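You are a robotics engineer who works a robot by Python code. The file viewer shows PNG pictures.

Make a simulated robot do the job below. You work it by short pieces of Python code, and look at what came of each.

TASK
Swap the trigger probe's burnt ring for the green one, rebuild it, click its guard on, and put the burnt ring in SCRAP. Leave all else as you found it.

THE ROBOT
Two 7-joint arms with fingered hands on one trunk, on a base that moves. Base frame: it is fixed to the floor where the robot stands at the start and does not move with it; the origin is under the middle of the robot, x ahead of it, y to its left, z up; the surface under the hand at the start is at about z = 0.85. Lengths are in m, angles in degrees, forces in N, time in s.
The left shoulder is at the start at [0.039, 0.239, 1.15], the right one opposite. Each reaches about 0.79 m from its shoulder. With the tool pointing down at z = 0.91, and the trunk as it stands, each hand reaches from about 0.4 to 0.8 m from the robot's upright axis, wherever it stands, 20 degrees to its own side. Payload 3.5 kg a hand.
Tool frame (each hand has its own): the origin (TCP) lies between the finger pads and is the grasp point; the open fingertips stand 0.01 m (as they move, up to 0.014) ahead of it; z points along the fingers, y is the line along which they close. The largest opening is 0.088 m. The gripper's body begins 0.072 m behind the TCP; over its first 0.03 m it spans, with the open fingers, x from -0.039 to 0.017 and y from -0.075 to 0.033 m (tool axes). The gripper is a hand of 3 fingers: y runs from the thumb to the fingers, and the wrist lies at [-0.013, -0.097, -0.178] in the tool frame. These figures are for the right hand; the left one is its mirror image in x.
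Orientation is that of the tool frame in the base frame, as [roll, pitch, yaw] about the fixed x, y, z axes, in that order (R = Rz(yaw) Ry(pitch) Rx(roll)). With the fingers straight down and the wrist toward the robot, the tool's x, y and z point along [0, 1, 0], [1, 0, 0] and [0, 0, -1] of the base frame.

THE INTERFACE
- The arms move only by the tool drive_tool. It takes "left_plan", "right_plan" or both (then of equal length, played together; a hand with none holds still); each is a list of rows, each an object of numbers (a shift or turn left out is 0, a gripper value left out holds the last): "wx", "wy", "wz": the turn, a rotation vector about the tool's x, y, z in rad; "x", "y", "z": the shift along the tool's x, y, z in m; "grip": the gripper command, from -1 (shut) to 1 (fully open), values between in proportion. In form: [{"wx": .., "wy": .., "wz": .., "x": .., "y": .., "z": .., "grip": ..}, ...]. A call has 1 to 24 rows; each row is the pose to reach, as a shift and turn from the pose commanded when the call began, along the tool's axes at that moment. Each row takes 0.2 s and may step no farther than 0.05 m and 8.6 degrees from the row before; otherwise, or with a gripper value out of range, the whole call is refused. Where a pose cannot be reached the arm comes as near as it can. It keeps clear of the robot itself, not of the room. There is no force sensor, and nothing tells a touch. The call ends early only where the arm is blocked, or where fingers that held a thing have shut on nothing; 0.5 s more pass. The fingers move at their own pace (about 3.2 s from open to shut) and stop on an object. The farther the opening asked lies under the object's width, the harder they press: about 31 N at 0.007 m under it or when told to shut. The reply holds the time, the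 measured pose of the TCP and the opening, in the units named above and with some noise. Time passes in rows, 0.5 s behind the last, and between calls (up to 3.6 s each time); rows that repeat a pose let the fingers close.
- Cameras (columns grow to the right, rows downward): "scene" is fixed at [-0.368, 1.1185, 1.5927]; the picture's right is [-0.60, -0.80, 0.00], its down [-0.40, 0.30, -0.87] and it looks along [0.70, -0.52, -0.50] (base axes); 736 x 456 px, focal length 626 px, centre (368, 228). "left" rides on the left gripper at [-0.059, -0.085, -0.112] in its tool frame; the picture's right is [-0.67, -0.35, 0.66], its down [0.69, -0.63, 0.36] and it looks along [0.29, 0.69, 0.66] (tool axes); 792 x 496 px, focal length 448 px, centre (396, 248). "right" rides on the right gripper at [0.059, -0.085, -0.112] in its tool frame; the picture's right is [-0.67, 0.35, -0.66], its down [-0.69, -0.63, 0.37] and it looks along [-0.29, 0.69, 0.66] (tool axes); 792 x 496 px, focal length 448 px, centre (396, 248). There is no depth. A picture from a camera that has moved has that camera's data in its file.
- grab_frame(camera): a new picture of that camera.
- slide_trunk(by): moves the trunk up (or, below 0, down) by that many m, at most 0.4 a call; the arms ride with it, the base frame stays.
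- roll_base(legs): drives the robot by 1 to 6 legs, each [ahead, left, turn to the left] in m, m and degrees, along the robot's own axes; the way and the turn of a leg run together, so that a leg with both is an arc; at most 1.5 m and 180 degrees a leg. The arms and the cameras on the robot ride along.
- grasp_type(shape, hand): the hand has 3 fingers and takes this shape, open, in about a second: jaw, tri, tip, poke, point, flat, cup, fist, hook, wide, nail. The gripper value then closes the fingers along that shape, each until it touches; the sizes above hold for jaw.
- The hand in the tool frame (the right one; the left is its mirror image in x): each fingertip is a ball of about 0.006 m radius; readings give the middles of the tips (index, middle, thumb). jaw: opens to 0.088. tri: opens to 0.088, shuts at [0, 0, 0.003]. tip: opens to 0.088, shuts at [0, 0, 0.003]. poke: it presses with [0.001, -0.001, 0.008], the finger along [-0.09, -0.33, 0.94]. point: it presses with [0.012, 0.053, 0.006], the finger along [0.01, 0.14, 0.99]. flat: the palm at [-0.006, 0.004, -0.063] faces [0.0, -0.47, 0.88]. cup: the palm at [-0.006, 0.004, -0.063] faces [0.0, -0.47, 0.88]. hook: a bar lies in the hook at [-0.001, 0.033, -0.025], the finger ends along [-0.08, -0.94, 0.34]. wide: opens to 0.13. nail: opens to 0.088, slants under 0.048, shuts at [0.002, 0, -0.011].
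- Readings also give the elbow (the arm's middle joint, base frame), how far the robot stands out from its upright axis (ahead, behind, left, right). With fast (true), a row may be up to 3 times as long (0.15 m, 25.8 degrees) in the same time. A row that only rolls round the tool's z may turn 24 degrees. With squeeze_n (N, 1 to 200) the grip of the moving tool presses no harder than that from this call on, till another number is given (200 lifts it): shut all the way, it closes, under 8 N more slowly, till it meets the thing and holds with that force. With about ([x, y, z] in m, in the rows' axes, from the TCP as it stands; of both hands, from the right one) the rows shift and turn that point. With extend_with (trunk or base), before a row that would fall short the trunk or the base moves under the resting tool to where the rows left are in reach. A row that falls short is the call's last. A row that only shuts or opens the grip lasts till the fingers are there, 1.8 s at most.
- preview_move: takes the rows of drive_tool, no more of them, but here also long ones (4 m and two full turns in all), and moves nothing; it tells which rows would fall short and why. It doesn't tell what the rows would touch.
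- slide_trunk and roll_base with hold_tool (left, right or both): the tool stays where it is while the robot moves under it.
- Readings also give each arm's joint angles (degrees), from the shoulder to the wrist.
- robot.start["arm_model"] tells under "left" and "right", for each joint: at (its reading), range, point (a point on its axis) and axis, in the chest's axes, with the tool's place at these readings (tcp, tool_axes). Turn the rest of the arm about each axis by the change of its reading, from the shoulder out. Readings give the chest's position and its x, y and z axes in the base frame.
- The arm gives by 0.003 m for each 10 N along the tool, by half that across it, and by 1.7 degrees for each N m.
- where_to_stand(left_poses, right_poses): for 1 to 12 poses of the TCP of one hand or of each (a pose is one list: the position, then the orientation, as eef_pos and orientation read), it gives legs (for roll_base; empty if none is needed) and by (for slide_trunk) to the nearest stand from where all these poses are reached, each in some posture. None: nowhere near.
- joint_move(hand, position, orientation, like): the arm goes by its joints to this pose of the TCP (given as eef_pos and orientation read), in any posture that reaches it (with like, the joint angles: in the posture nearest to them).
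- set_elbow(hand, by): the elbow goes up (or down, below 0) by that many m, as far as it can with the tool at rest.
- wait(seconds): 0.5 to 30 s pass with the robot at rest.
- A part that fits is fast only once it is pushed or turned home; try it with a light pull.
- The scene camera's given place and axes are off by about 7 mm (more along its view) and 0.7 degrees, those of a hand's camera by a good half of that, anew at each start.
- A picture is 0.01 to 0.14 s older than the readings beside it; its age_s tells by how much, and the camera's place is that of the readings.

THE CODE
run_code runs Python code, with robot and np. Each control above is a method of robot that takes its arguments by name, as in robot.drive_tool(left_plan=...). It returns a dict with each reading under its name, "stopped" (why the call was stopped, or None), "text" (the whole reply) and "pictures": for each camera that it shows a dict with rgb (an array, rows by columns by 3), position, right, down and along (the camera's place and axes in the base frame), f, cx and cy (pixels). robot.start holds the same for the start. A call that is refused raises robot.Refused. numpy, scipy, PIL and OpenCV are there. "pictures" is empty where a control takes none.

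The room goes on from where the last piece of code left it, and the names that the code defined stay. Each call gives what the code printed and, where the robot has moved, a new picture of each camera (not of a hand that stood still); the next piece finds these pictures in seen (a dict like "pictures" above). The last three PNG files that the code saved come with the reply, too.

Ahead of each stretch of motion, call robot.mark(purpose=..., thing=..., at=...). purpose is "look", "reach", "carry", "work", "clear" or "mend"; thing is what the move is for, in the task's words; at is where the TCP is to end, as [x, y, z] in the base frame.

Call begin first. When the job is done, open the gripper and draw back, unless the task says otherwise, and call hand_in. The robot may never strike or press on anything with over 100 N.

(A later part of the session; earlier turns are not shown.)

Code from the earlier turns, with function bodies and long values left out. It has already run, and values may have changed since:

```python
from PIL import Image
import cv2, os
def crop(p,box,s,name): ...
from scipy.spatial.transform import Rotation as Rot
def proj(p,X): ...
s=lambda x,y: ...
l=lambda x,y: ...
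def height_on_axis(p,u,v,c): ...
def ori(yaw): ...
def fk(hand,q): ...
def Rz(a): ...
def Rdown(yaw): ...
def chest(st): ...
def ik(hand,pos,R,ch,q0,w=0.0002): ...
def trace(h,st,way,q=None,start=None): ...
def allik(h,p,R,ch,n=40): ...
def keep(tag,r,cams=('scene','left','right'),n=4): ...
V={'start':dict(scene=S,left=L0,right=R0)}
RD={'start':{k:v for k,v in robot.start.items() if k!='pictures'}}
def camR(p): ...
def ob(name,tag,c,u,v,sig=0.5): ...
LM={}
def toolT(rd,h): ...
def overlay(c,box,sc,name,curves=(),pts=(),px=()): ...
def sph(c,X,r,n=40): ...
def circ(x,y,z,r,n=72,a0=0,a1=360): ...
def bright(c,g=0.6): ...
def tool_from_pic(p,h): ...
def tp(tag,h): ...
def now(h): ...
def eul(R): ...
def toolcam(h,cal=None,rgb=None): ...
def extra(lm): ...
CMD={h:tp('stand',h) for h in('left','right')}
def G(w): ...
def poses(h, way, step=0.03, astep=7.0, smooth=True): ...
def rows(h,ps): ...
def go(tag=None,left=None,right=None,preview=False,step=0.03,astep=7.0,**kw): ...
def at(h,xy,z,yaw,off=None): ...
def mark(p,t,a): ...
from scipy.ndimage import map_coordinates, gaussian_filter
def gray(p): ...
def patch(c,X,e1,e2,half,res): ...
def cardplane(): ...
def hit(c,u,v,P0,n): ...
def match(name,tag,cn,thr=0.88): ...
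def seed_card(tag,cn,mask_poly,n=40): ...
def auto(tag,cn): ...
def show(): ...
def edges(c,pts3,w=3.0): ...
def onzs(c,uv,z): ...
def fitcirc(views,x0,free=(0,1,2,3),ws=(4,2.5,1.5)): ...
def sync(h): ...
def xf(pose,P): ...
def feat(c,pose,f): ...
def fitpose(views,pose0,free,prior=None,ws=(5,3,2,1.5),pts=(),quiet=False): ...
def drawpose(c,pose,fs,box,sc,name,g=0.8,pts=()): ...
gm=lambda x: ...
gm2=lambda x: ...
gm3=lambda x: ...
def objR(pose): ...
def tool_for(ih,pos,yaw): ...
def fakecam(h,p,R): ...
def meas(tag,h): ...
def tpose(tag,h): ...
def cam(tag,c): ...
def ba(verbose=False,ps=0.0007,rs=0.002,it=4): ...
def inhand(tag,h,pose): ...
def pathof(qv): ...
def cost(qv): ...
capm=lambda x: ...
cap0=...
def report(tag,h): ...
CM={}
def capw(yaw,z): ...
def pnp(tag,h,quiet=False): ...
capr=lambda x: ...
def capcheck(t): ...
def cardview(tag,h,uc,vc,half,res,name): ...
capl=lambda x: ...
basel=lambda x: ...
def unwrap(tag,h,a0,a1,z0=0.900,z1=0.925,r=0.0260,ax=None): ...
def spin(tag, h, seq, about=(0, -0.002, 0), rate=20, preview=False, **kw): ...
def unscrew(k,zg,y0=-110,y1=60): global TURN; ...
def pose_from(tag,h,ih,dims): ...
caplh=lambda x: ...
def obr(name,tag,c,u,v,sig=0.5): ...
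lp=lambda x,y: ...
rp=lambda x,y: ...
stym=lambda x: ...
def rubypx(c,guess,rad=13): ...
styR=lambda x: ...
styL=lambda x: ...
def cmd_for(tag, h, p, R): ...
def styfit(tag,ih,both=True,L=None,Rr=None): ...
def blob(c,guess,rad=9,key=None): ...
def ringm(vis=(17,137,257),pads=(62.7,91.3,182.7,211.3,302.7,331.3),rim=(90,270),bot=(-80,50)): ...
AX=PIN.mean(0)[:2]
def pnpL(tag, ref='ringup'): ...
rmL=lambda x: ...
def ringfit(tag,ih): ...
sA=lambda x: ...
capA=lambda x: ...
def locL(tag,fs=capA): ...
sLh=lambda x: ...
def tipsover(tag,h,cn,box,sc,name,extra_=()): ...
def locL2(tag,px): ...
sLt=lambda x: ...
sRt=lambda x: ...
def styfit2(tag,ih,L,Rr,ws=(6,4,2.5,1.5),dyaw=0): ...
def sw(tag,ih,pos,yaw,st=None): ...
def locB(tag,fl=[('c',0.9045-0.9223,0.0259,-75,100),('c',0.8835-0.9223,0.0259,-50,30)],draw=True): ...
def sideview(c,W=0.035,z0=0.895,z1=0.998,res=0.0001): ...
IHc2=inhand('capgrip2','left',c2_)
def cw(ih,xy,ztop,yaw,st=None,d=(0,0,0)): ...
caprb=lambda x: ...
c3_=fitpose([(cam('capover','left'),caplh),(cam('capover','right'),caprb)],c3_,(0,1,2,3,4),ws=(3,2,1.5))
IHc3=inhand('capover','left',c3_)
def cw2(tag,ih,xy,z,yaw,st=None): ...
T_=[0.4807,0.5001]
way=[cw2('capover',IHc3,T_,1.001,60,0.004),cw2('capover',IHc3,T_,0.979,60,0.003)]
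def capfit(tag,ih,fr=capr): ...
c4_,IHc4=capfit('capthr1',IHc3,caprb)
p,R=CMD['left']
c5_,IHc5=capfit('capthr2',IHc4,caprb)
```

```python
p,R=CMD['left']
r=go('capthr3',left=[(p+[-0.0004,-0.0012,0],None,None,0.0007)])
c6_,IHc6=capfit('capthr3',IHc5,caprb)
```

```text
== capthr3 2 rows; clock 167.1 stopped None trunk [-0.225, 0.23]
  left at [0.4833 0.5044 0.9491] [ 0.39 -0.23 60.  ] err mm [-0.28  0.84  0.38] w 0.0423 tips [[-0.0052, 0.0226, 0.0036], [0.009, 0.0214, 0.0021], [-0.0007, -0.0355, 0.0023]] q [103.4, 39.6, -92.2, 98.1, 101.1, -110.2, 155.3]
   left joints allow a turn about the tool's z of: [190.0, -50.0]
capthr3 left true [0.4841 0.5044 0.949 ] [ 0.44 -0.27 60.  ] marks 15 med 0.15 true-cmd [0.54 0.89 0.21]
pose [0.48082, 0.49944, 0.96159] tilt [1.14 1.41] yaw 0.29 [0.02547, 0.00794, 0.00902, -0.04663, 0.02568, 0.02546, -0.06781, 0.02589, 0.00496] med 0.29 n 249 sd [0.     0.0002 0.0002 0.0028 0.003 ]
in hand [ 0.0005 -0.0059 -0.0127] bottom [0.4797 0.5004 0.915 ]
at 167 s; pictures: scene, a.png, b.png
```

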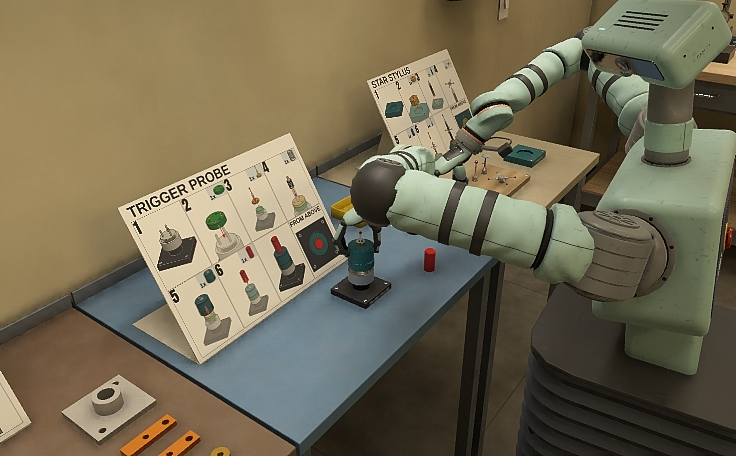

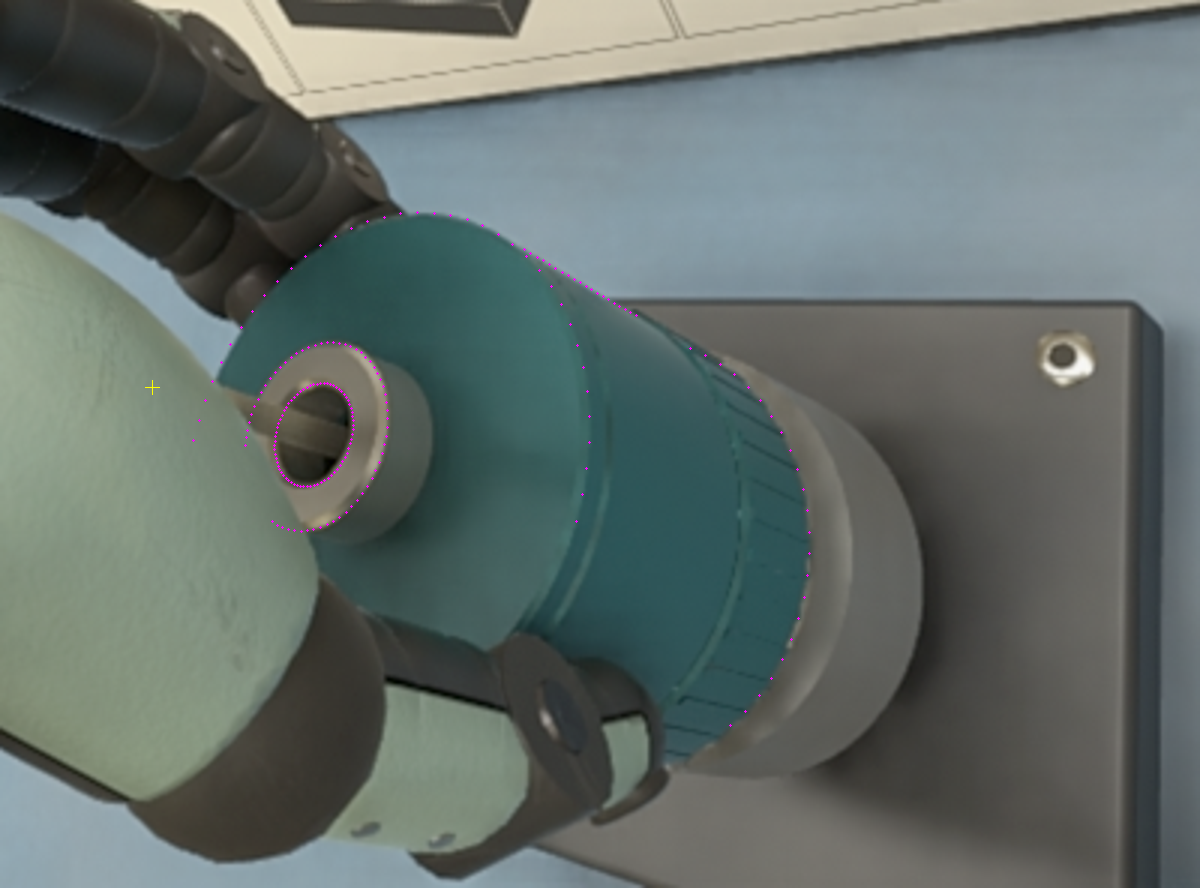

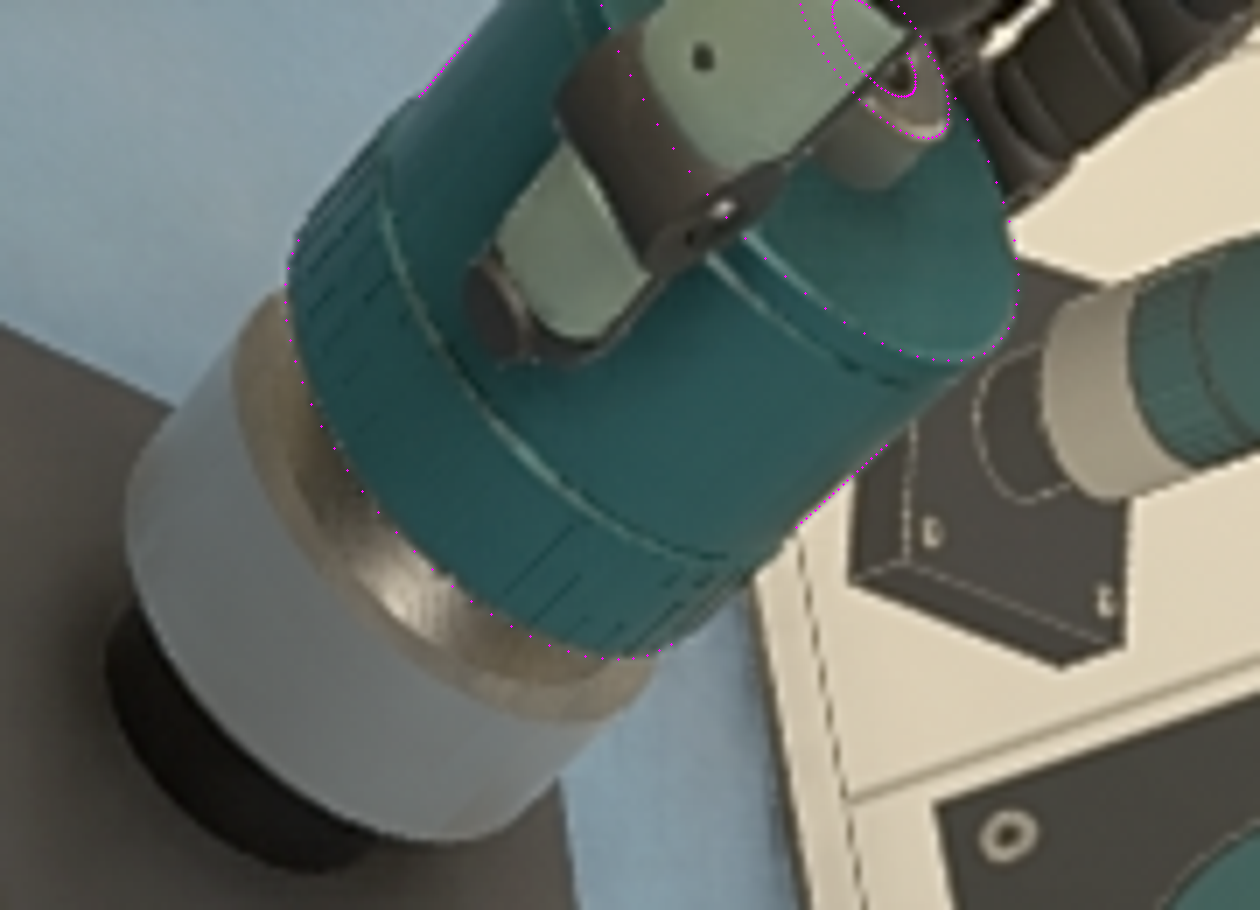

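```python
T_=[0.4806,0.4997]
way=[cw2('capthr3',IHc6,T_,0.9602,60,0.001),cw2('capthr3',IHc6,T_,0.9535,60,0.0017)]
print(way[0][0]-CMD['left'][0],eul(way[0][1]))
r=go('capthr4',left=way)
c7_,IHc7=capfit('capthr4',IHc6,caprb)
```

```text
[ 0.0001  0.     -0.0014] [-1.07  0.03 59.96]
== capthr4 6 rows; clock 168.6 stopped None trunk [-0.225, 0.23]
  left at [0.4841 0.5044 0.9416] [-1.13 -0.03 60.06] err mm [0.41 0.88 0.91] w 0.0423 tips [[-0.0052, 0.0226, 0.0036], [0.009, 0.0214, 0.0021], [0.0005, -0.0336, 0.0024]] q [102.0, 40.3, -92.0, 99.2, 98.5, -108.6, 155.9]
   left joints allow a turn about the tool's z of: [190.0, -50.0]
capthr4 left true [0.4842 0.505  0.9413] [-1.1  -0.04 60.01] marks 14 med 0.1 true-cmd [0.46 1.5  0.69]
pose [0.48078, 0.50033, 0.95393] tilt [0.18 0.03] yaw 0.29 [0.02547, 0.00794, 0.00902, -0.04663, 0.02568, 0.02546, -0.06781, 0.02589, 0.00496] med 0.26 n 245 sd [0.     0.0002 0.0002 0.0026 0.0029]
in hand [ 0.0003 -0.0058 -0.0126] bottom [0.4808 0.5005 0.9073]
at 169 s; pictures: scene, left, a.png, b.png
```

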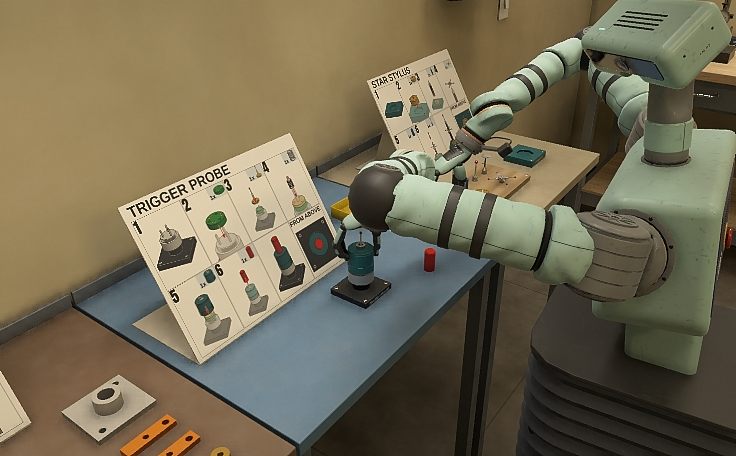

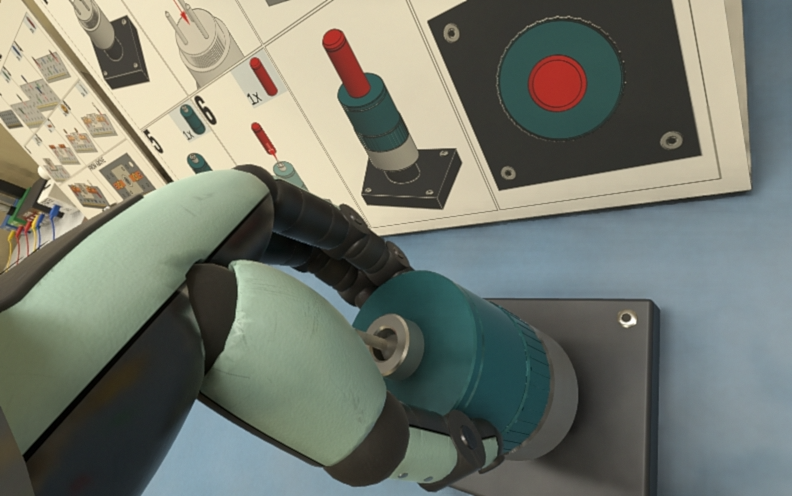

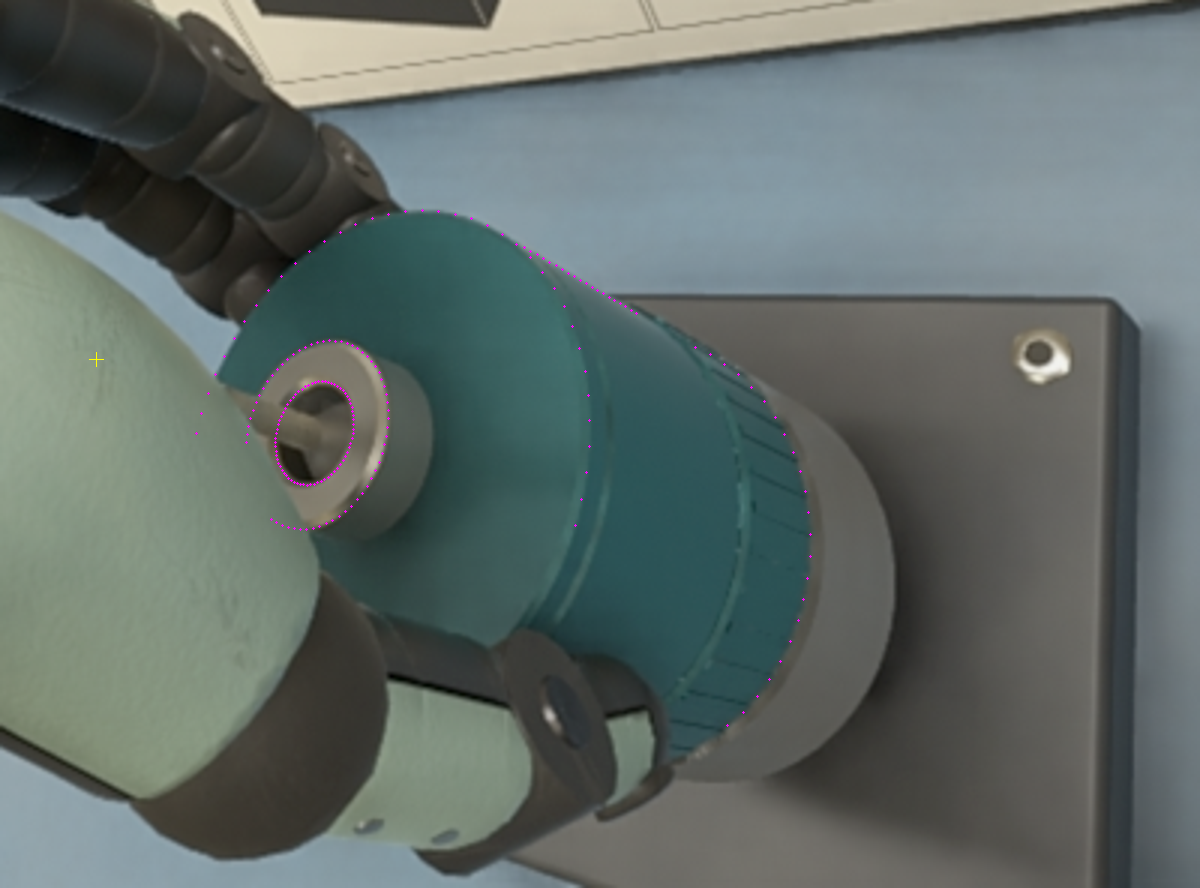

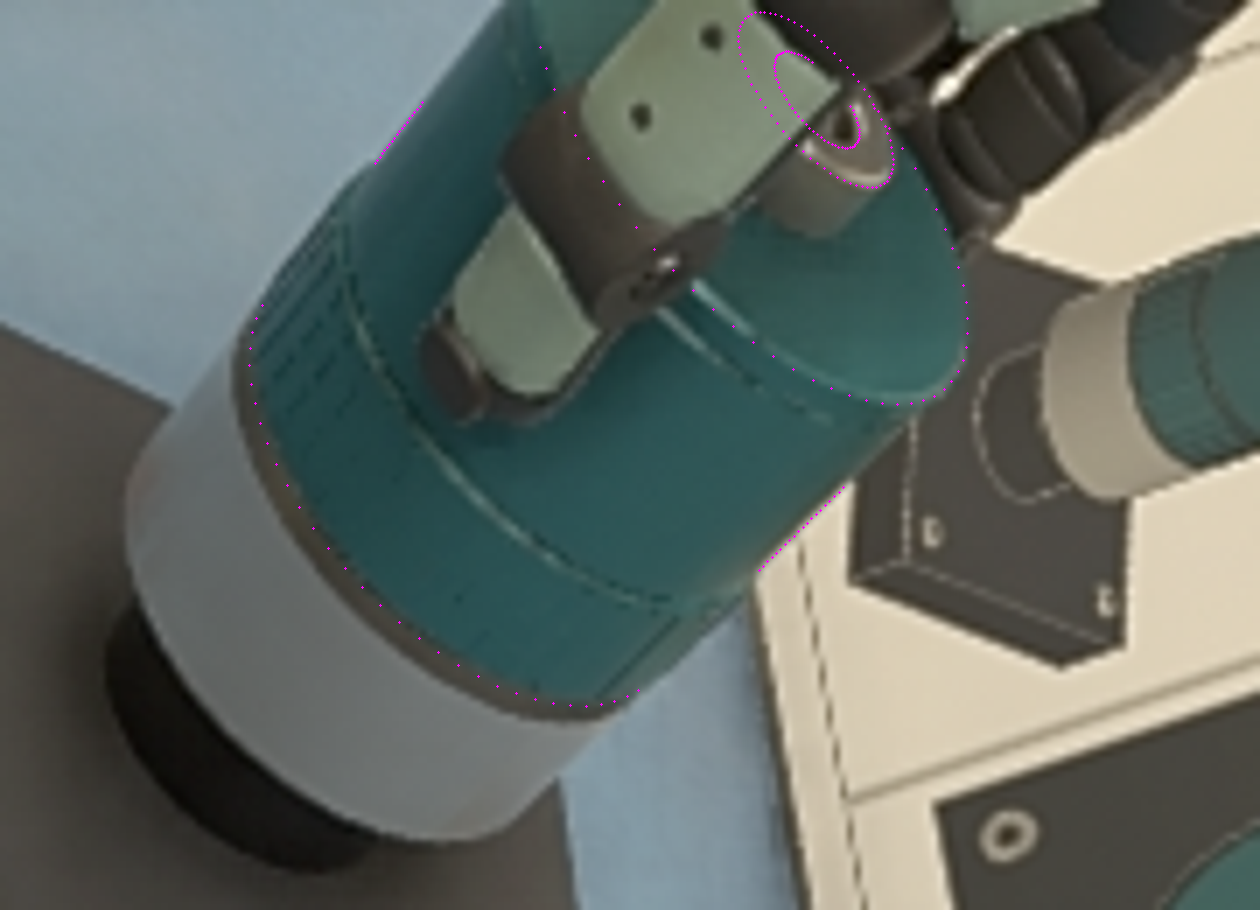

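```python
def screw(tag,h,seq,ab,rate=17,preview=False,**kw):
    # seq: ('yaw',deg) | ('g',grip) | ('P',world place of the point 'ab' [,grip]); the tool is kept vertical
    p0,R0=CMD[h]; ab=np.array(ab,float); P0_=p0+R0@ab; Pn=P0_.copy(); y=Rot.from_matrix(R0@Rdown(0).T).as_euler('xyz',degrees=True)[2]; pl=[]
    def row(g=None):
        d=R0.T@(Pn-P0_); w=Rot.from_matrix(R0.T@Rdown(y)).as_rotvec()
        r=dict(zip(('x','y','z','wx','wy','wz'),[round(float(a),7) for a in(*d,*w)]))
        if g is not None: r['grip']=float(g)
        pl.append(r)
    for s_ in seq:
        k,v=s_[:2]; g=s_[2] if len(s_)>2 else None
        if k=='yaw':
            n=int(np.ceil(abs(v-y)/rate-0.02)); ya=y
            for i in range(1,n+1): y=ya+(v-ya)*i/n; row(g)
        elif k=='g': row(v)
        elif k=='P': Pn=np.array(v,float); row(g)
    if preview: print(len(pl),robot.preview_move(**{h+'_plan':pl})['text']); return
    r=robot.drive_tool(**{h+'_plan':pl},about=ab.tolist(),**kw)
    CMD[h]=(Pn-Rdown(y)@ab,Rdown(y)); keep(tag,r)
    print('==',tag,len(pl),'rows; clock',r['clock'],'stopped',r['stopped']); report(tag,h); return r
def gapview(tags,name='c.png'):
    ims=[]
    for t in tags:
        c=cam(t,'right'); d=c['position'][:2]-AX; a0=np.arctan2(d[1],d[0]); an=a0+np.radians(np.linspace(-35,35,200)); zs=np.arange(0.926,0.895,-0.00005); A,Z=np.meshgrid(an,zs)
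        uv=proj(c,np.stack([0.4806+0.0258*np.cos(A),0.5+0.0258*np.sin(A),Z],-1).reshape(-1,3)).reshape(*A.shape,2)
        im=cv2.remap(c['rgb'],np.float32(uv[...,0]-.5),np.float32(uv[...,1]-.5),cv2.INTER_CUBIC); ims.append(im)
        pr_=im[:,20:180].astype(float).mean(1); t_=pr_[:,1]-pr_[:,0]; hi=t_[(zs>0.911)&(zs<0.915)].mean(); lo=t_[(zs<0.906)].min()
        i=np.where((zs<0.912)&(t_<(hi+lo)/2))[0][0]; g_=gaussian_filter(pr_[:,1],6)-gaussian_filter(pr_[:,1],30); m_=(zs>0.915)&(zs<0.9245); j=np.where(m_)[0][g_[m_].argmax()]
        print(t,'cap bottom z',round(zs[i],5),'knurl top z',round(zs[j],5))
    Image.fromarray(np.clip(np.hstack(ims)*1.5,0,255).astype(np.uint8)).save(name)
AB=np.array([0.0005,-0.0058,0.003])
p,R=CMD['left']; Pc=p+R@AB; print(Pc)
P1=np.array([0.4806,0.4995,Pc[2]-0.0013])
mark('work','cap',P1-Rdown(-110)@AB)
r=screw('cs1','left',[('P',P1),('yaw',-110)],AB,squeeze_n=15)
pnp('cs1','right',True); pnp('cs1','left')
for t in('capre1','capre2','capre3','capre4','capre5','capre6'): pnp(t,'right',True)
gapview(['capre1','capre2','capre3','capre4','capre5','capre6','capthr4','cs1'])
crop(V['cs1']['right'],(270,0,450,130),6,'b.png')
```

```text
[0.4804 0.4987 0.9376]
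== cs1 11 rows; clock 171.1 stopped None
  left at [0.4783 0.4952 0.9406] [   0.06   -0.36 -109.77] err mm [0.13 1.   1.28] w 0.0429 tips [[-0.0052, 0.0226, 0.0036], [0.009, 0.0214, 0.0021], [-0.0018, -0.0344, 0.0026]] q [84.8, 35.2, -64.0, 58.8, 155.2, -112.8, -55.0]
   left joints allow a turn about the tool's z of: [20.0, -220.0]
cs1 left true [0.4785 0.4944 0.9412] [   0.07   -0.39 -109.76] marks 1 med 0.16 true-cmd [0.39 0.14 1.89]
capre1 cap bottom z 0.906 knurl top z 0.92115
capre2 cap bottom z 0.90645 knurl top z 0.9214
capre3 cap bottom z 0.90695 knurl top z 0.9219
capre4 cap bottom z 0.90735 knurl top z 0.92225
capre5 cap bottom z 0.9078 knurl top z 0.923
capre6 cap bottom z 0.9083 knurl top z 0.92345
capthr4 cap bottom z 0.90855 knurl top z 0.92385
cs1 cap bottom z 0.9082 knurl top z 0.92325
at 171 s; pictures: scene, left, c.png, b.png
```

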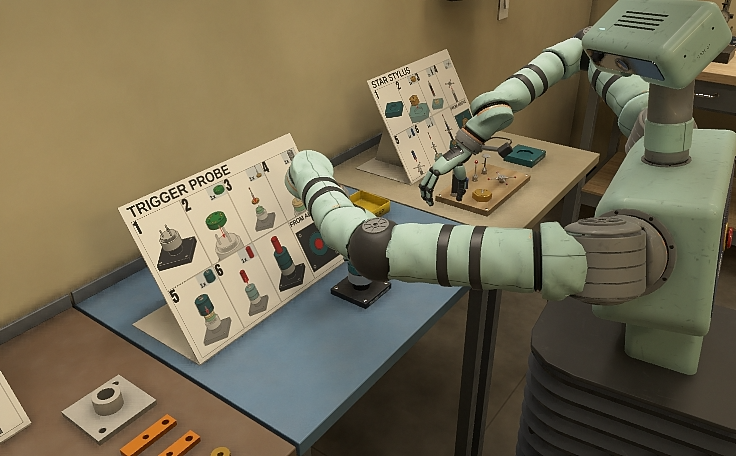

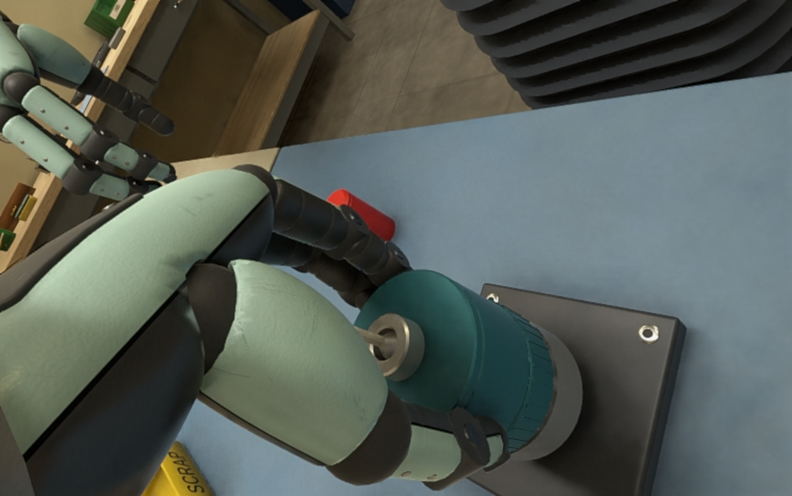

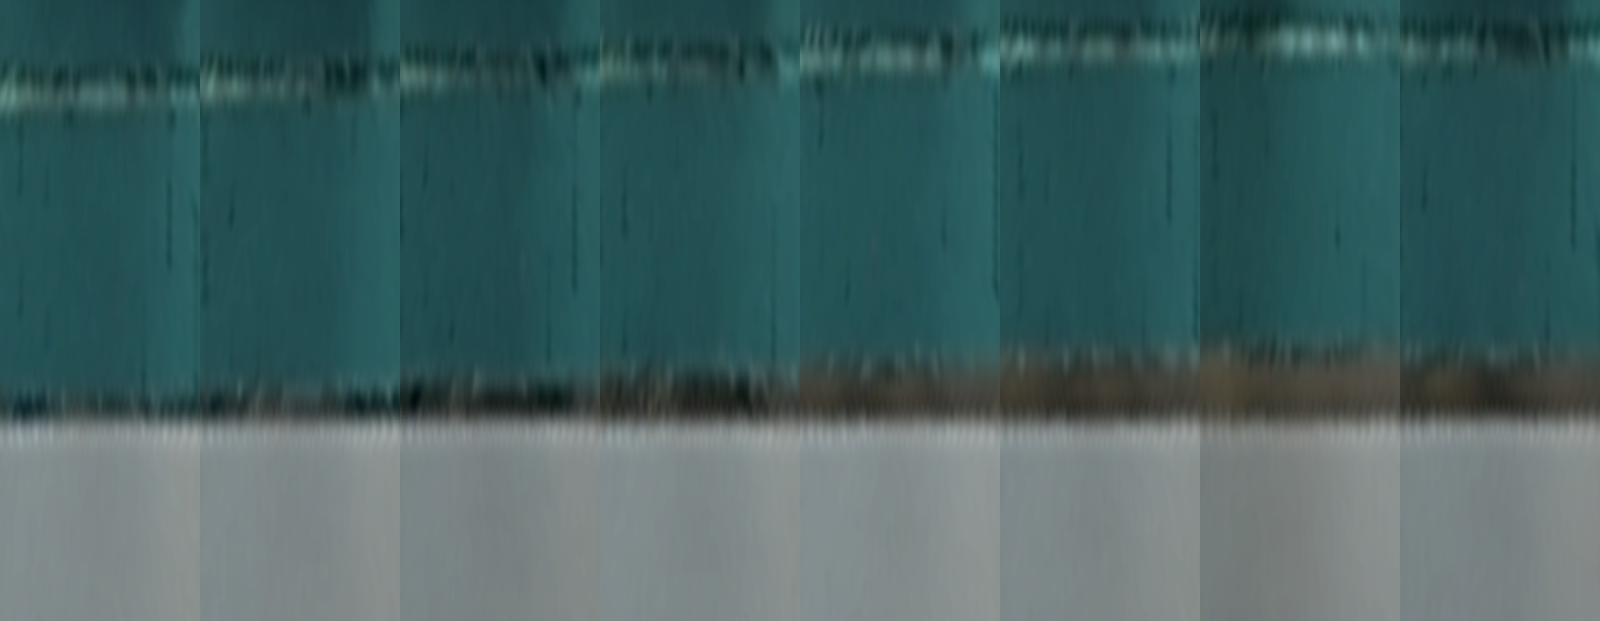

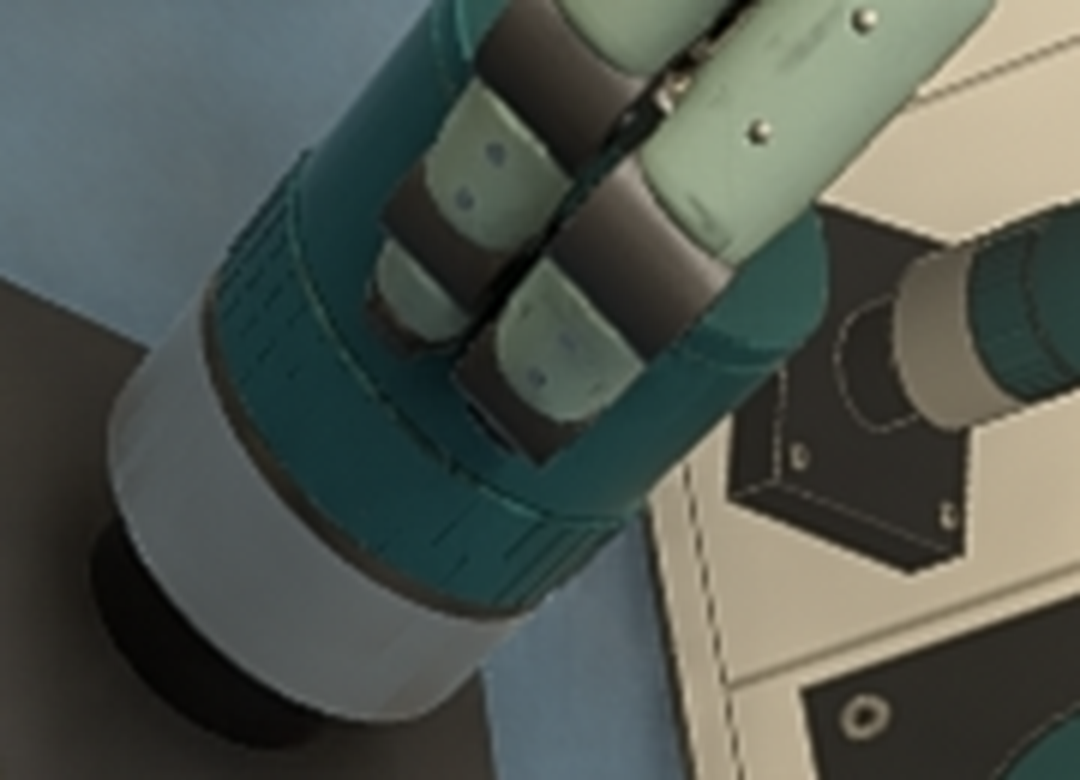

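```python
P2=np.array([0.4805,0.4996,P1[2]+0.0017])
seq=[('P',P2,G(0.07)),('g',G(0.07)),('yaw',80),('g',-1),('yaw',-115)]
screw('x','left',seq,AB,rate=20,preview=True)
mark('work','cap',P2-Rdown(-115)@AB)
r=screw('cs2','left',seq,AB,rate=20,squeeze_n=15)
pnp('cs2','right',True)
gapview(['capre1','capre5','cs1','cs2'])
```

```text
23 left hand would fall short: row 12, 13, 14 (row 12: joint 5 at its end (1 is at the shoulder); short by 0.001 m and 142.0 degrees; another posture of the arm reaches the last pose; with extend_with the robot looks for a place from which the rows are in reach)
left fingertips at the last pose, as now bent (base frame): [[0.464, 0.476, 0.937], [0.477, 0.47, 0.939], [0.491, 0.527, 0.938]]
== cs2 23 rows; clock 178.2 stopped None
  left at [0.4786 0.496  0.9406] [   0.35   -0.13 -115.29] err mm [ 0.99  1.44 -0.41] w 0.0423 tips [[-0.005, 0.0222, 0.0034], [0.0105, 0.0219, 0.0034], [0.0001, -0.0336, 0.0031]] q [84.6, 32.9, -62.5, 55.9, 156.2, -118.9, -56.8]
   left joints allow a turn about the tool's z of: [20.0, -230.0]
capre1 cap bottom z 0.906 knurl top z 0.92115
capre5 cap bottom z 0.9078 knurl top z 0.923
cs1 cap bottom z 0.9082 knurl top z 0.92325
cs2 cap bottom z 0.90765 knurl top z 0.92245
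at 178 s; pictures: scene, left, c.png
```

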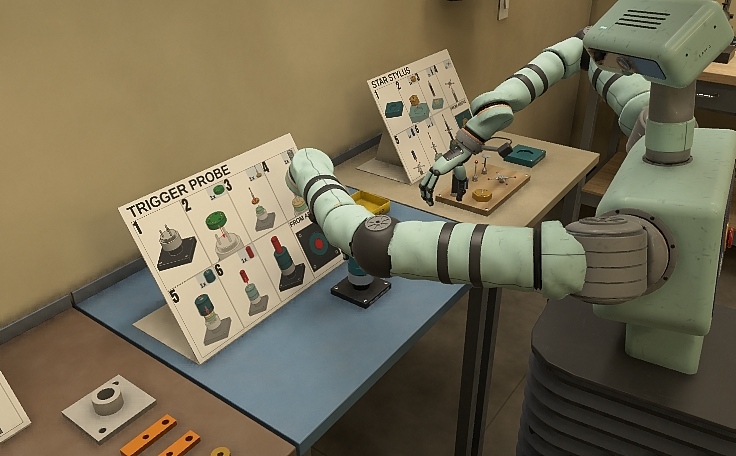

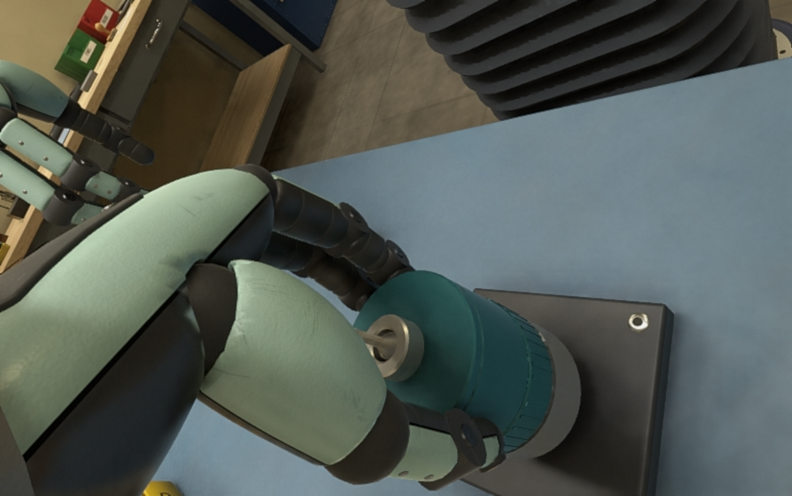

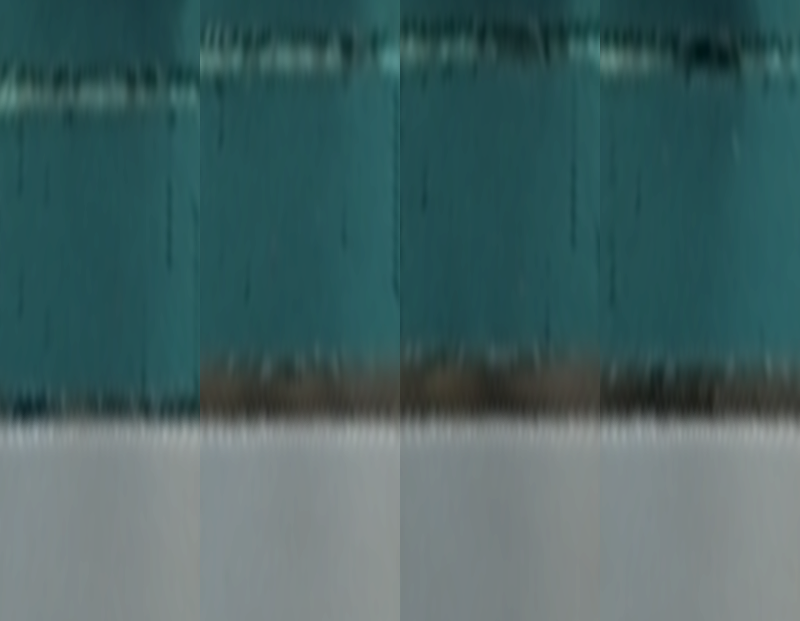

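```python
seq=[('g',G(0.07)),('yaw',70),('g',-1),('yaw',-115)]
spin('x','left',seq,about=AB,rate=20.6,preview=True)
print(RD['cs2']['text'])
```

```text
every row is in reach
left fingertips at the last pose, as now bent (base frame): [[0.464, 0.477, 0.938], [0.477, 0.47, 0.937], [0.492, 0.525, 0.938]]
clock: 178.2
left_eef_pos: [0.4792, 0.496, 0.9405]
left_orientation: [179.9, -0.3, -25.3]
left_gripper_width: 0.0423
left_shape: jaw
left_fingertips: [[-0.005, 0.0222, 0.0034], [0.0105, 0.0219, 0.0034], [0.0001, -0.0336, 0.0031]]
left_joint angles: [84.6, 32.9, -62.5, 55.9, 156.2, -118.9, -56.8]
left_elbow: [0.2443, 0.6277, 1.119]
right_eef_pos: [0.4826, 0.2768, 0.9914]
right_orientation: [179.8, -0.3, 158.4]
right_gripper_width: 0.0517
right_shape: jaw
right_fingertips: [[0.0048, 0.0326, 0.0027], [-0.0093, 0.0319, 0.0035], [-0.0007, -0.0337, 0.0029]]
right_joint angles: [108.5, 74.4, -99.6, 125.6, -113.6, 43.5, -153.8]
right_elbow: [0.4367, -0.0906, 1.2637]
left joints allow a turn about the tool's z of: [20.0, -230.0]
trunk travel left (down, up): [-0.225, 0.23]
robot x, y, heading: [0.017, 0.2156, 22.7]
stands out: [0.669, 0.244, 0.365, 0.517]
chest position: [0.0303, 0.2207, 1.149]
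chest axes: [[0.9137, 0.3804, -0.1428], [-0.3844, 0.9232, 0.0002], [0.1319, 0.0547, 0.9897]]
at 178 s; pictures: scene
```

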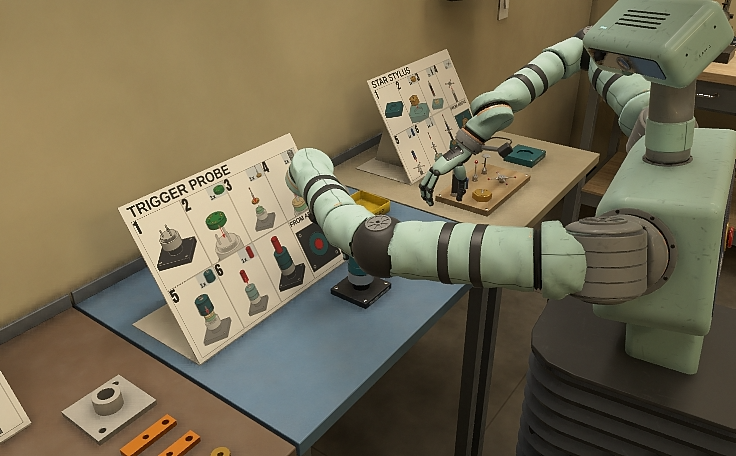

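```python
def capbot(t):
    c=cam(t,'right'); d=c['position'][:2]-AX; a0=np.arctan2(d[1],d[0]); an=a0+np.radians(np.linspace(-28,28,160)); zs=np.arange(0.926,0.895,-0.00005); A,Z=np.meshgrid(an,zs)
    uv=proj(c,np.stack([0.4806+0.0258*np.cos(A),0.5+0.0258*np.sin(A),Z],-1).reshape(-1,3)).reshape(*A.shape,2)
    pr_=cv2.remap(c['rgb'],np.float32(uv[...,0]-.5),np.float32(uv[...,1]-.5),cv2.INTER_CUBIC).astype(float).mean(1); t_=pr_[:,1]-pr_[:,0]
    hi=t_[(zs>0.911)&(zs<0.915)].mean(); lo=t_[(zs<0.906)].min(); return zs[np.where((zs<0.912)&(t_<(hi+lo)/2))[0][0]]
zb_=capbot('cs2'); done=[]
mark('work','cap',CMD['left'][0])
for t in('cs3','cs4','cs5'):
    r=spin(t,'left',seq,about=AB,rate=20.6,squeeze_n=15); pnp(t,'right',True); z_=capbot(t); print('sank mm',round((zb_-z_)*1000,2)); done.append(t)
    if r['stopped'] or zb_-z_<0.0003: break
    zb_=z_
pnp('capturn2','right',True)
gapview(['capturn2','capre1','cs2']+done)
```

```text
Traceback (most recent call last):
  File "code101", line 9, in <module>
    r=spin(t,'left',seq,about=AB,rate=20.6,squeeze_n=15); pnp(t,'right',True); z_=capbot(t); print('sank mm',round((zb_-z_)*1000,2)); done.append(t)
  File "code43", line 12, in spin
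    r=robot.drive_tool(**{h+'_plan':pl},about=ab.tolist(),**kw)
Refused: row 2 steps farther than a row can; nothing moved
at 178 s; pictures: scene
```

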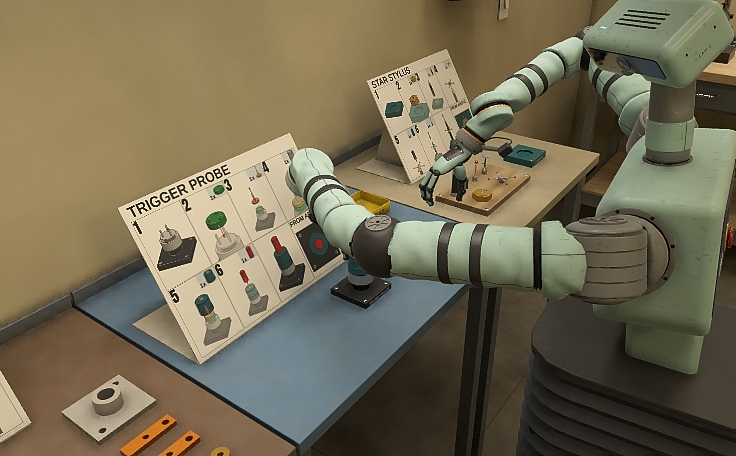

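```python
for t in('cs3','cs4','cs5'):
    r=spin(t,'left',seq,about=AB,rate=18.6,squeeze_n=15); pnp(t,'right',True); z_=capbot(t); print('sank mm',round((zb_-z_)*1000,2)); done.append(t)
    if r['stopped'] or zb_-z_<0.0003: break
    zb_=z_
pnp('capturn2','right',True)
gapview(['capturn2','capre1','cs2']+done)
```

```text
== cs3 22 rows; clock 185.9 stopped None
  left at [0.4784 0.4955 0.9412] [  -0.03   -0.1  -114.68] err mm [0.78 0.9  0.18] w 0.0415 tips [[-0.005, 0.0222, 0.0034], [0.01, 0.0221, 0.0034], [-0.0013, -0.0336, 0.0033]] q [84.9, 33.0, -62.5, 55.9, 156.5, -119.0, -55.8]
   left joints allow a turn about the tool's z of: [20.0, -230.0]
sank mm 0.55
== cs4 22 rows; clock 194.4 stopped None
  left at [0.4788 0.4954 0.9409] [  -0.05    0.07 -114.98] err mm [ 1.18  0.89 -0.13] w 0.0434 tips [[-0.0059, 0.0221, 0.0029], [0.0089, 0.0209, 0.0027], [0.0001, -0.0344, 0.0027]] q [84.6, 32.8, -62.3, 56.0, 156.0, -119.1, -55.9]
   left joints allow a turn about the tool's z of: [20.0, -230.0]
sank mm 0.6
== cs5 22 rows; clock 201.9 stopped None
  left at [0.4787 0.4959 0.941 ] [   0.43   -0.18 -114.75] err mm [ 1.08  1.37 -0.06] w 0.0429 tips [[-0.0052, 0.0234, 0.0029], [0.0092, 0.0216, 0.0026], [-0.0003, -0.0339, 0.0028]] q [84.7, 33.5, -62.9, 56.9, 156.2, -117.7, -56.6]
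   left joints allow a turn about the tool's z of: [20.0, -230.0]
sank mm 0.45
capturn2 cap bottom z 0.90585 knurl top z 0.9211
capre1 cap bottom z 0.906 knurl top z 0.92115
cs2 cap bottom z 0.90765 knurl top z 0.92245
cs3 cap bottom z 0.9071 knurl top z 0.9222
cs4 cap bottom z 0.9065 knurl top z 0.9217
cs5 cap bottom z 0.90605 knurl top z 0.92125
at 202 s; pictures: scene, c.png
```

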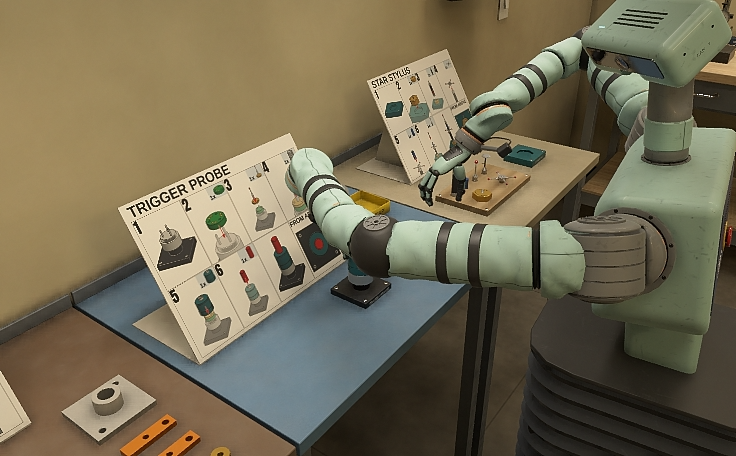

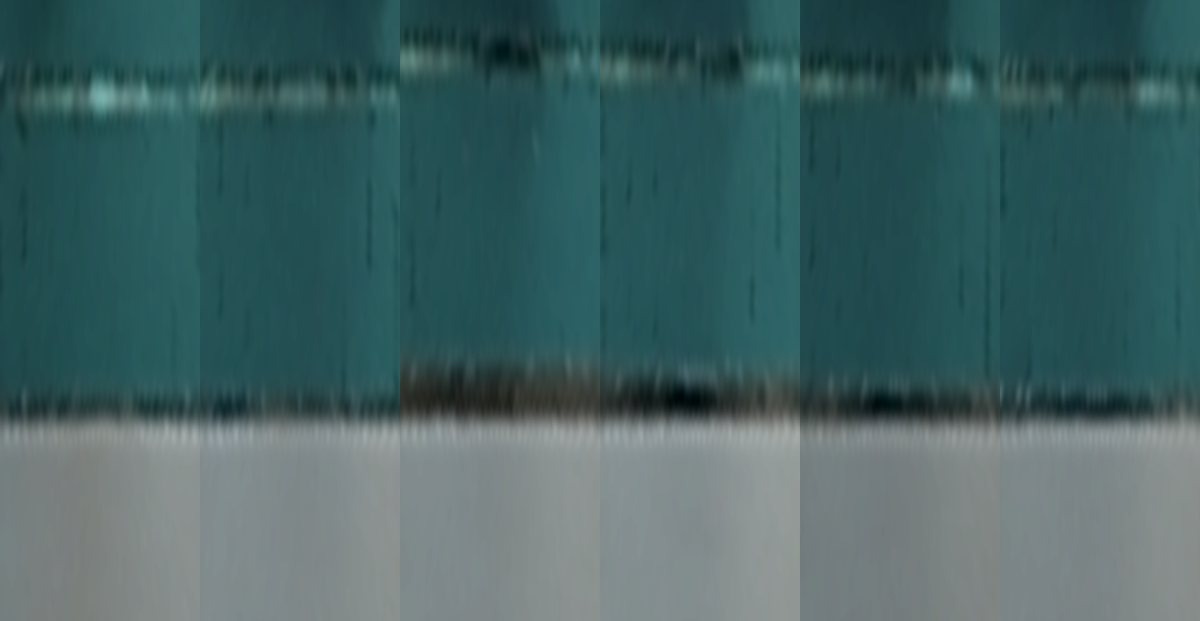

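```python
def knurl(t):
    c=cam(t,'left'); p,R=tpose(t,'left'); x=cap0.copy(); x[:2]=(p+R@AB)[:2]
    x=fitpose([(c,caplh)],x,(0,1,2),ws=(8,5,3,2,1.5),quiet=True)
    d=c['position'][:2]-x[:2]; a0=np.arctan2(d[1],d[0]); an=a0+np.radians(np.arange(-25,50,0.1)); zs=x[2]+np.arange(-0.029,-0.047,-0.0001); A,Z=np.meshgrid(an,zs)
    uv=proj(c,np.stack([x[0]+0.026*np.cos(A),x[1]+0.026*np.sin(A),Z],-1).reshape(-1,3)).reshape(*A.shape,2)
    im=cv2.remap(c['rgb'],np.float32(uv[...,0]-.5),np.float32(uv[...,1]-.5),cv2.INTER_CUBIC); s_=im[50:150,:,1].astype(float).mean(0); s_-=gaussian_filter(s_,40)
    Ns=np.arange(24,80); am=[abs((s_*np.exp(-1j*n*an)).sum()) for n in Ns]; N=Ns[np.argmax(am)]
    ph=lambda n:np.degrees(np.angle((-s_*np.exp(1j*n*an)).sum()))/n
    print(t,'ribs',N,'world phase',{int(n):round(ph(n),2) for n in(N,48)},'hand yaw',round(eul(R)[2],2),'cmd',round(eul(CM[(t,'left')][1])[2],2),'cap in tool',R.T@(x[:3]-p)); return im
mark('work','cap',P2-Rdown(-100)@AB)
r=spin('cs6','left',[('g',G(0.07)),('yaw',70),('g',-1),('yaw',-52)],about=AB,rate=18.6,squeeze_n=15)
r=spin('cs7','left',[('yaw',-100)],about=AB,rate=8,squeeze_n=15)
for t in('cs6','cs7'): pnp(t,'right',True)
gapview(['capturn2','cs5','cs6','cs7'])
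Image.fromarray(np.clip(np.vstack([knurl(t) for t in('cs5','cs6','cs7')])*1.8,0,255).astype(np.uint8)).save('a.png')
```

```text
== cs6 19 rows; clock 209.1 stopped None
  left at [0.4828 0.4941 0.9411] [ -0.12  -0.51 -52.13] err mm [-0.9  -0.62  0.1 ] w 0.0413 tips [[-0.0047, 0.0212, 0.0029], [0.0102, 0.022, 0.0029], [-0.0007, -0.0349, 0.0023]] q [80.5, 52.8, -68.1, 91.1, 118.0, -62.1, -8.9]
   left joints allow a turn about the tool's z of: [80.0, -160.0]
== cs7 6 rows; clock 210.7 stopped None
  left at [0.48   0.4937 0.9409] [  0.2   -0.34 -99.39] err mm [ 1.02 -0.29 -0.14] w 0.0411 tips [[-0.0049, 0.0216, 0.0026], [0.0094, 0.0206, 0.0035], [-0.0042, -0.0355, 0.0028]] q [82.4, 38.6, -62.5, 65.1, 149.2, -102.8, -49.4]
   left joints allow a turn about the tool's z of: [30.0, -210.0]
capturn2 cap bottom z 0.90585 knurl top z 0.9211
cs5 cap bottom z 0.90605 knurl top z 0.92125
cs6 cap bottom z 0.90605 knurl top z 0.9212
cs7 cap bottom z 0.9057 knurl top z 0.92085
cs5 ribs 41 world phase {41: np.float64(-3.79), 48: np.float64(2.38)} hand yaw -114.75 cmd -115.0 cap in tool [-0.     -0.0056 -0.0101]
cs6 ribs 41 world phase {41: np.float64(0.7), 48: np.float64(1.13)} hand yaw -52.13 cmd -52.0 cap in tool [ 0.0015 -0.0061 -0.0094]
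cs7 ribs 41 world phase {41: np.float64(-3.29), 48: np.float64(-1.95)} hand yaw -99.39 cmd -100.0 cap in tool [-0.0005 -0.007  -0.0102]
at 211 s; pictures: scene, left, c.png, a.png
```

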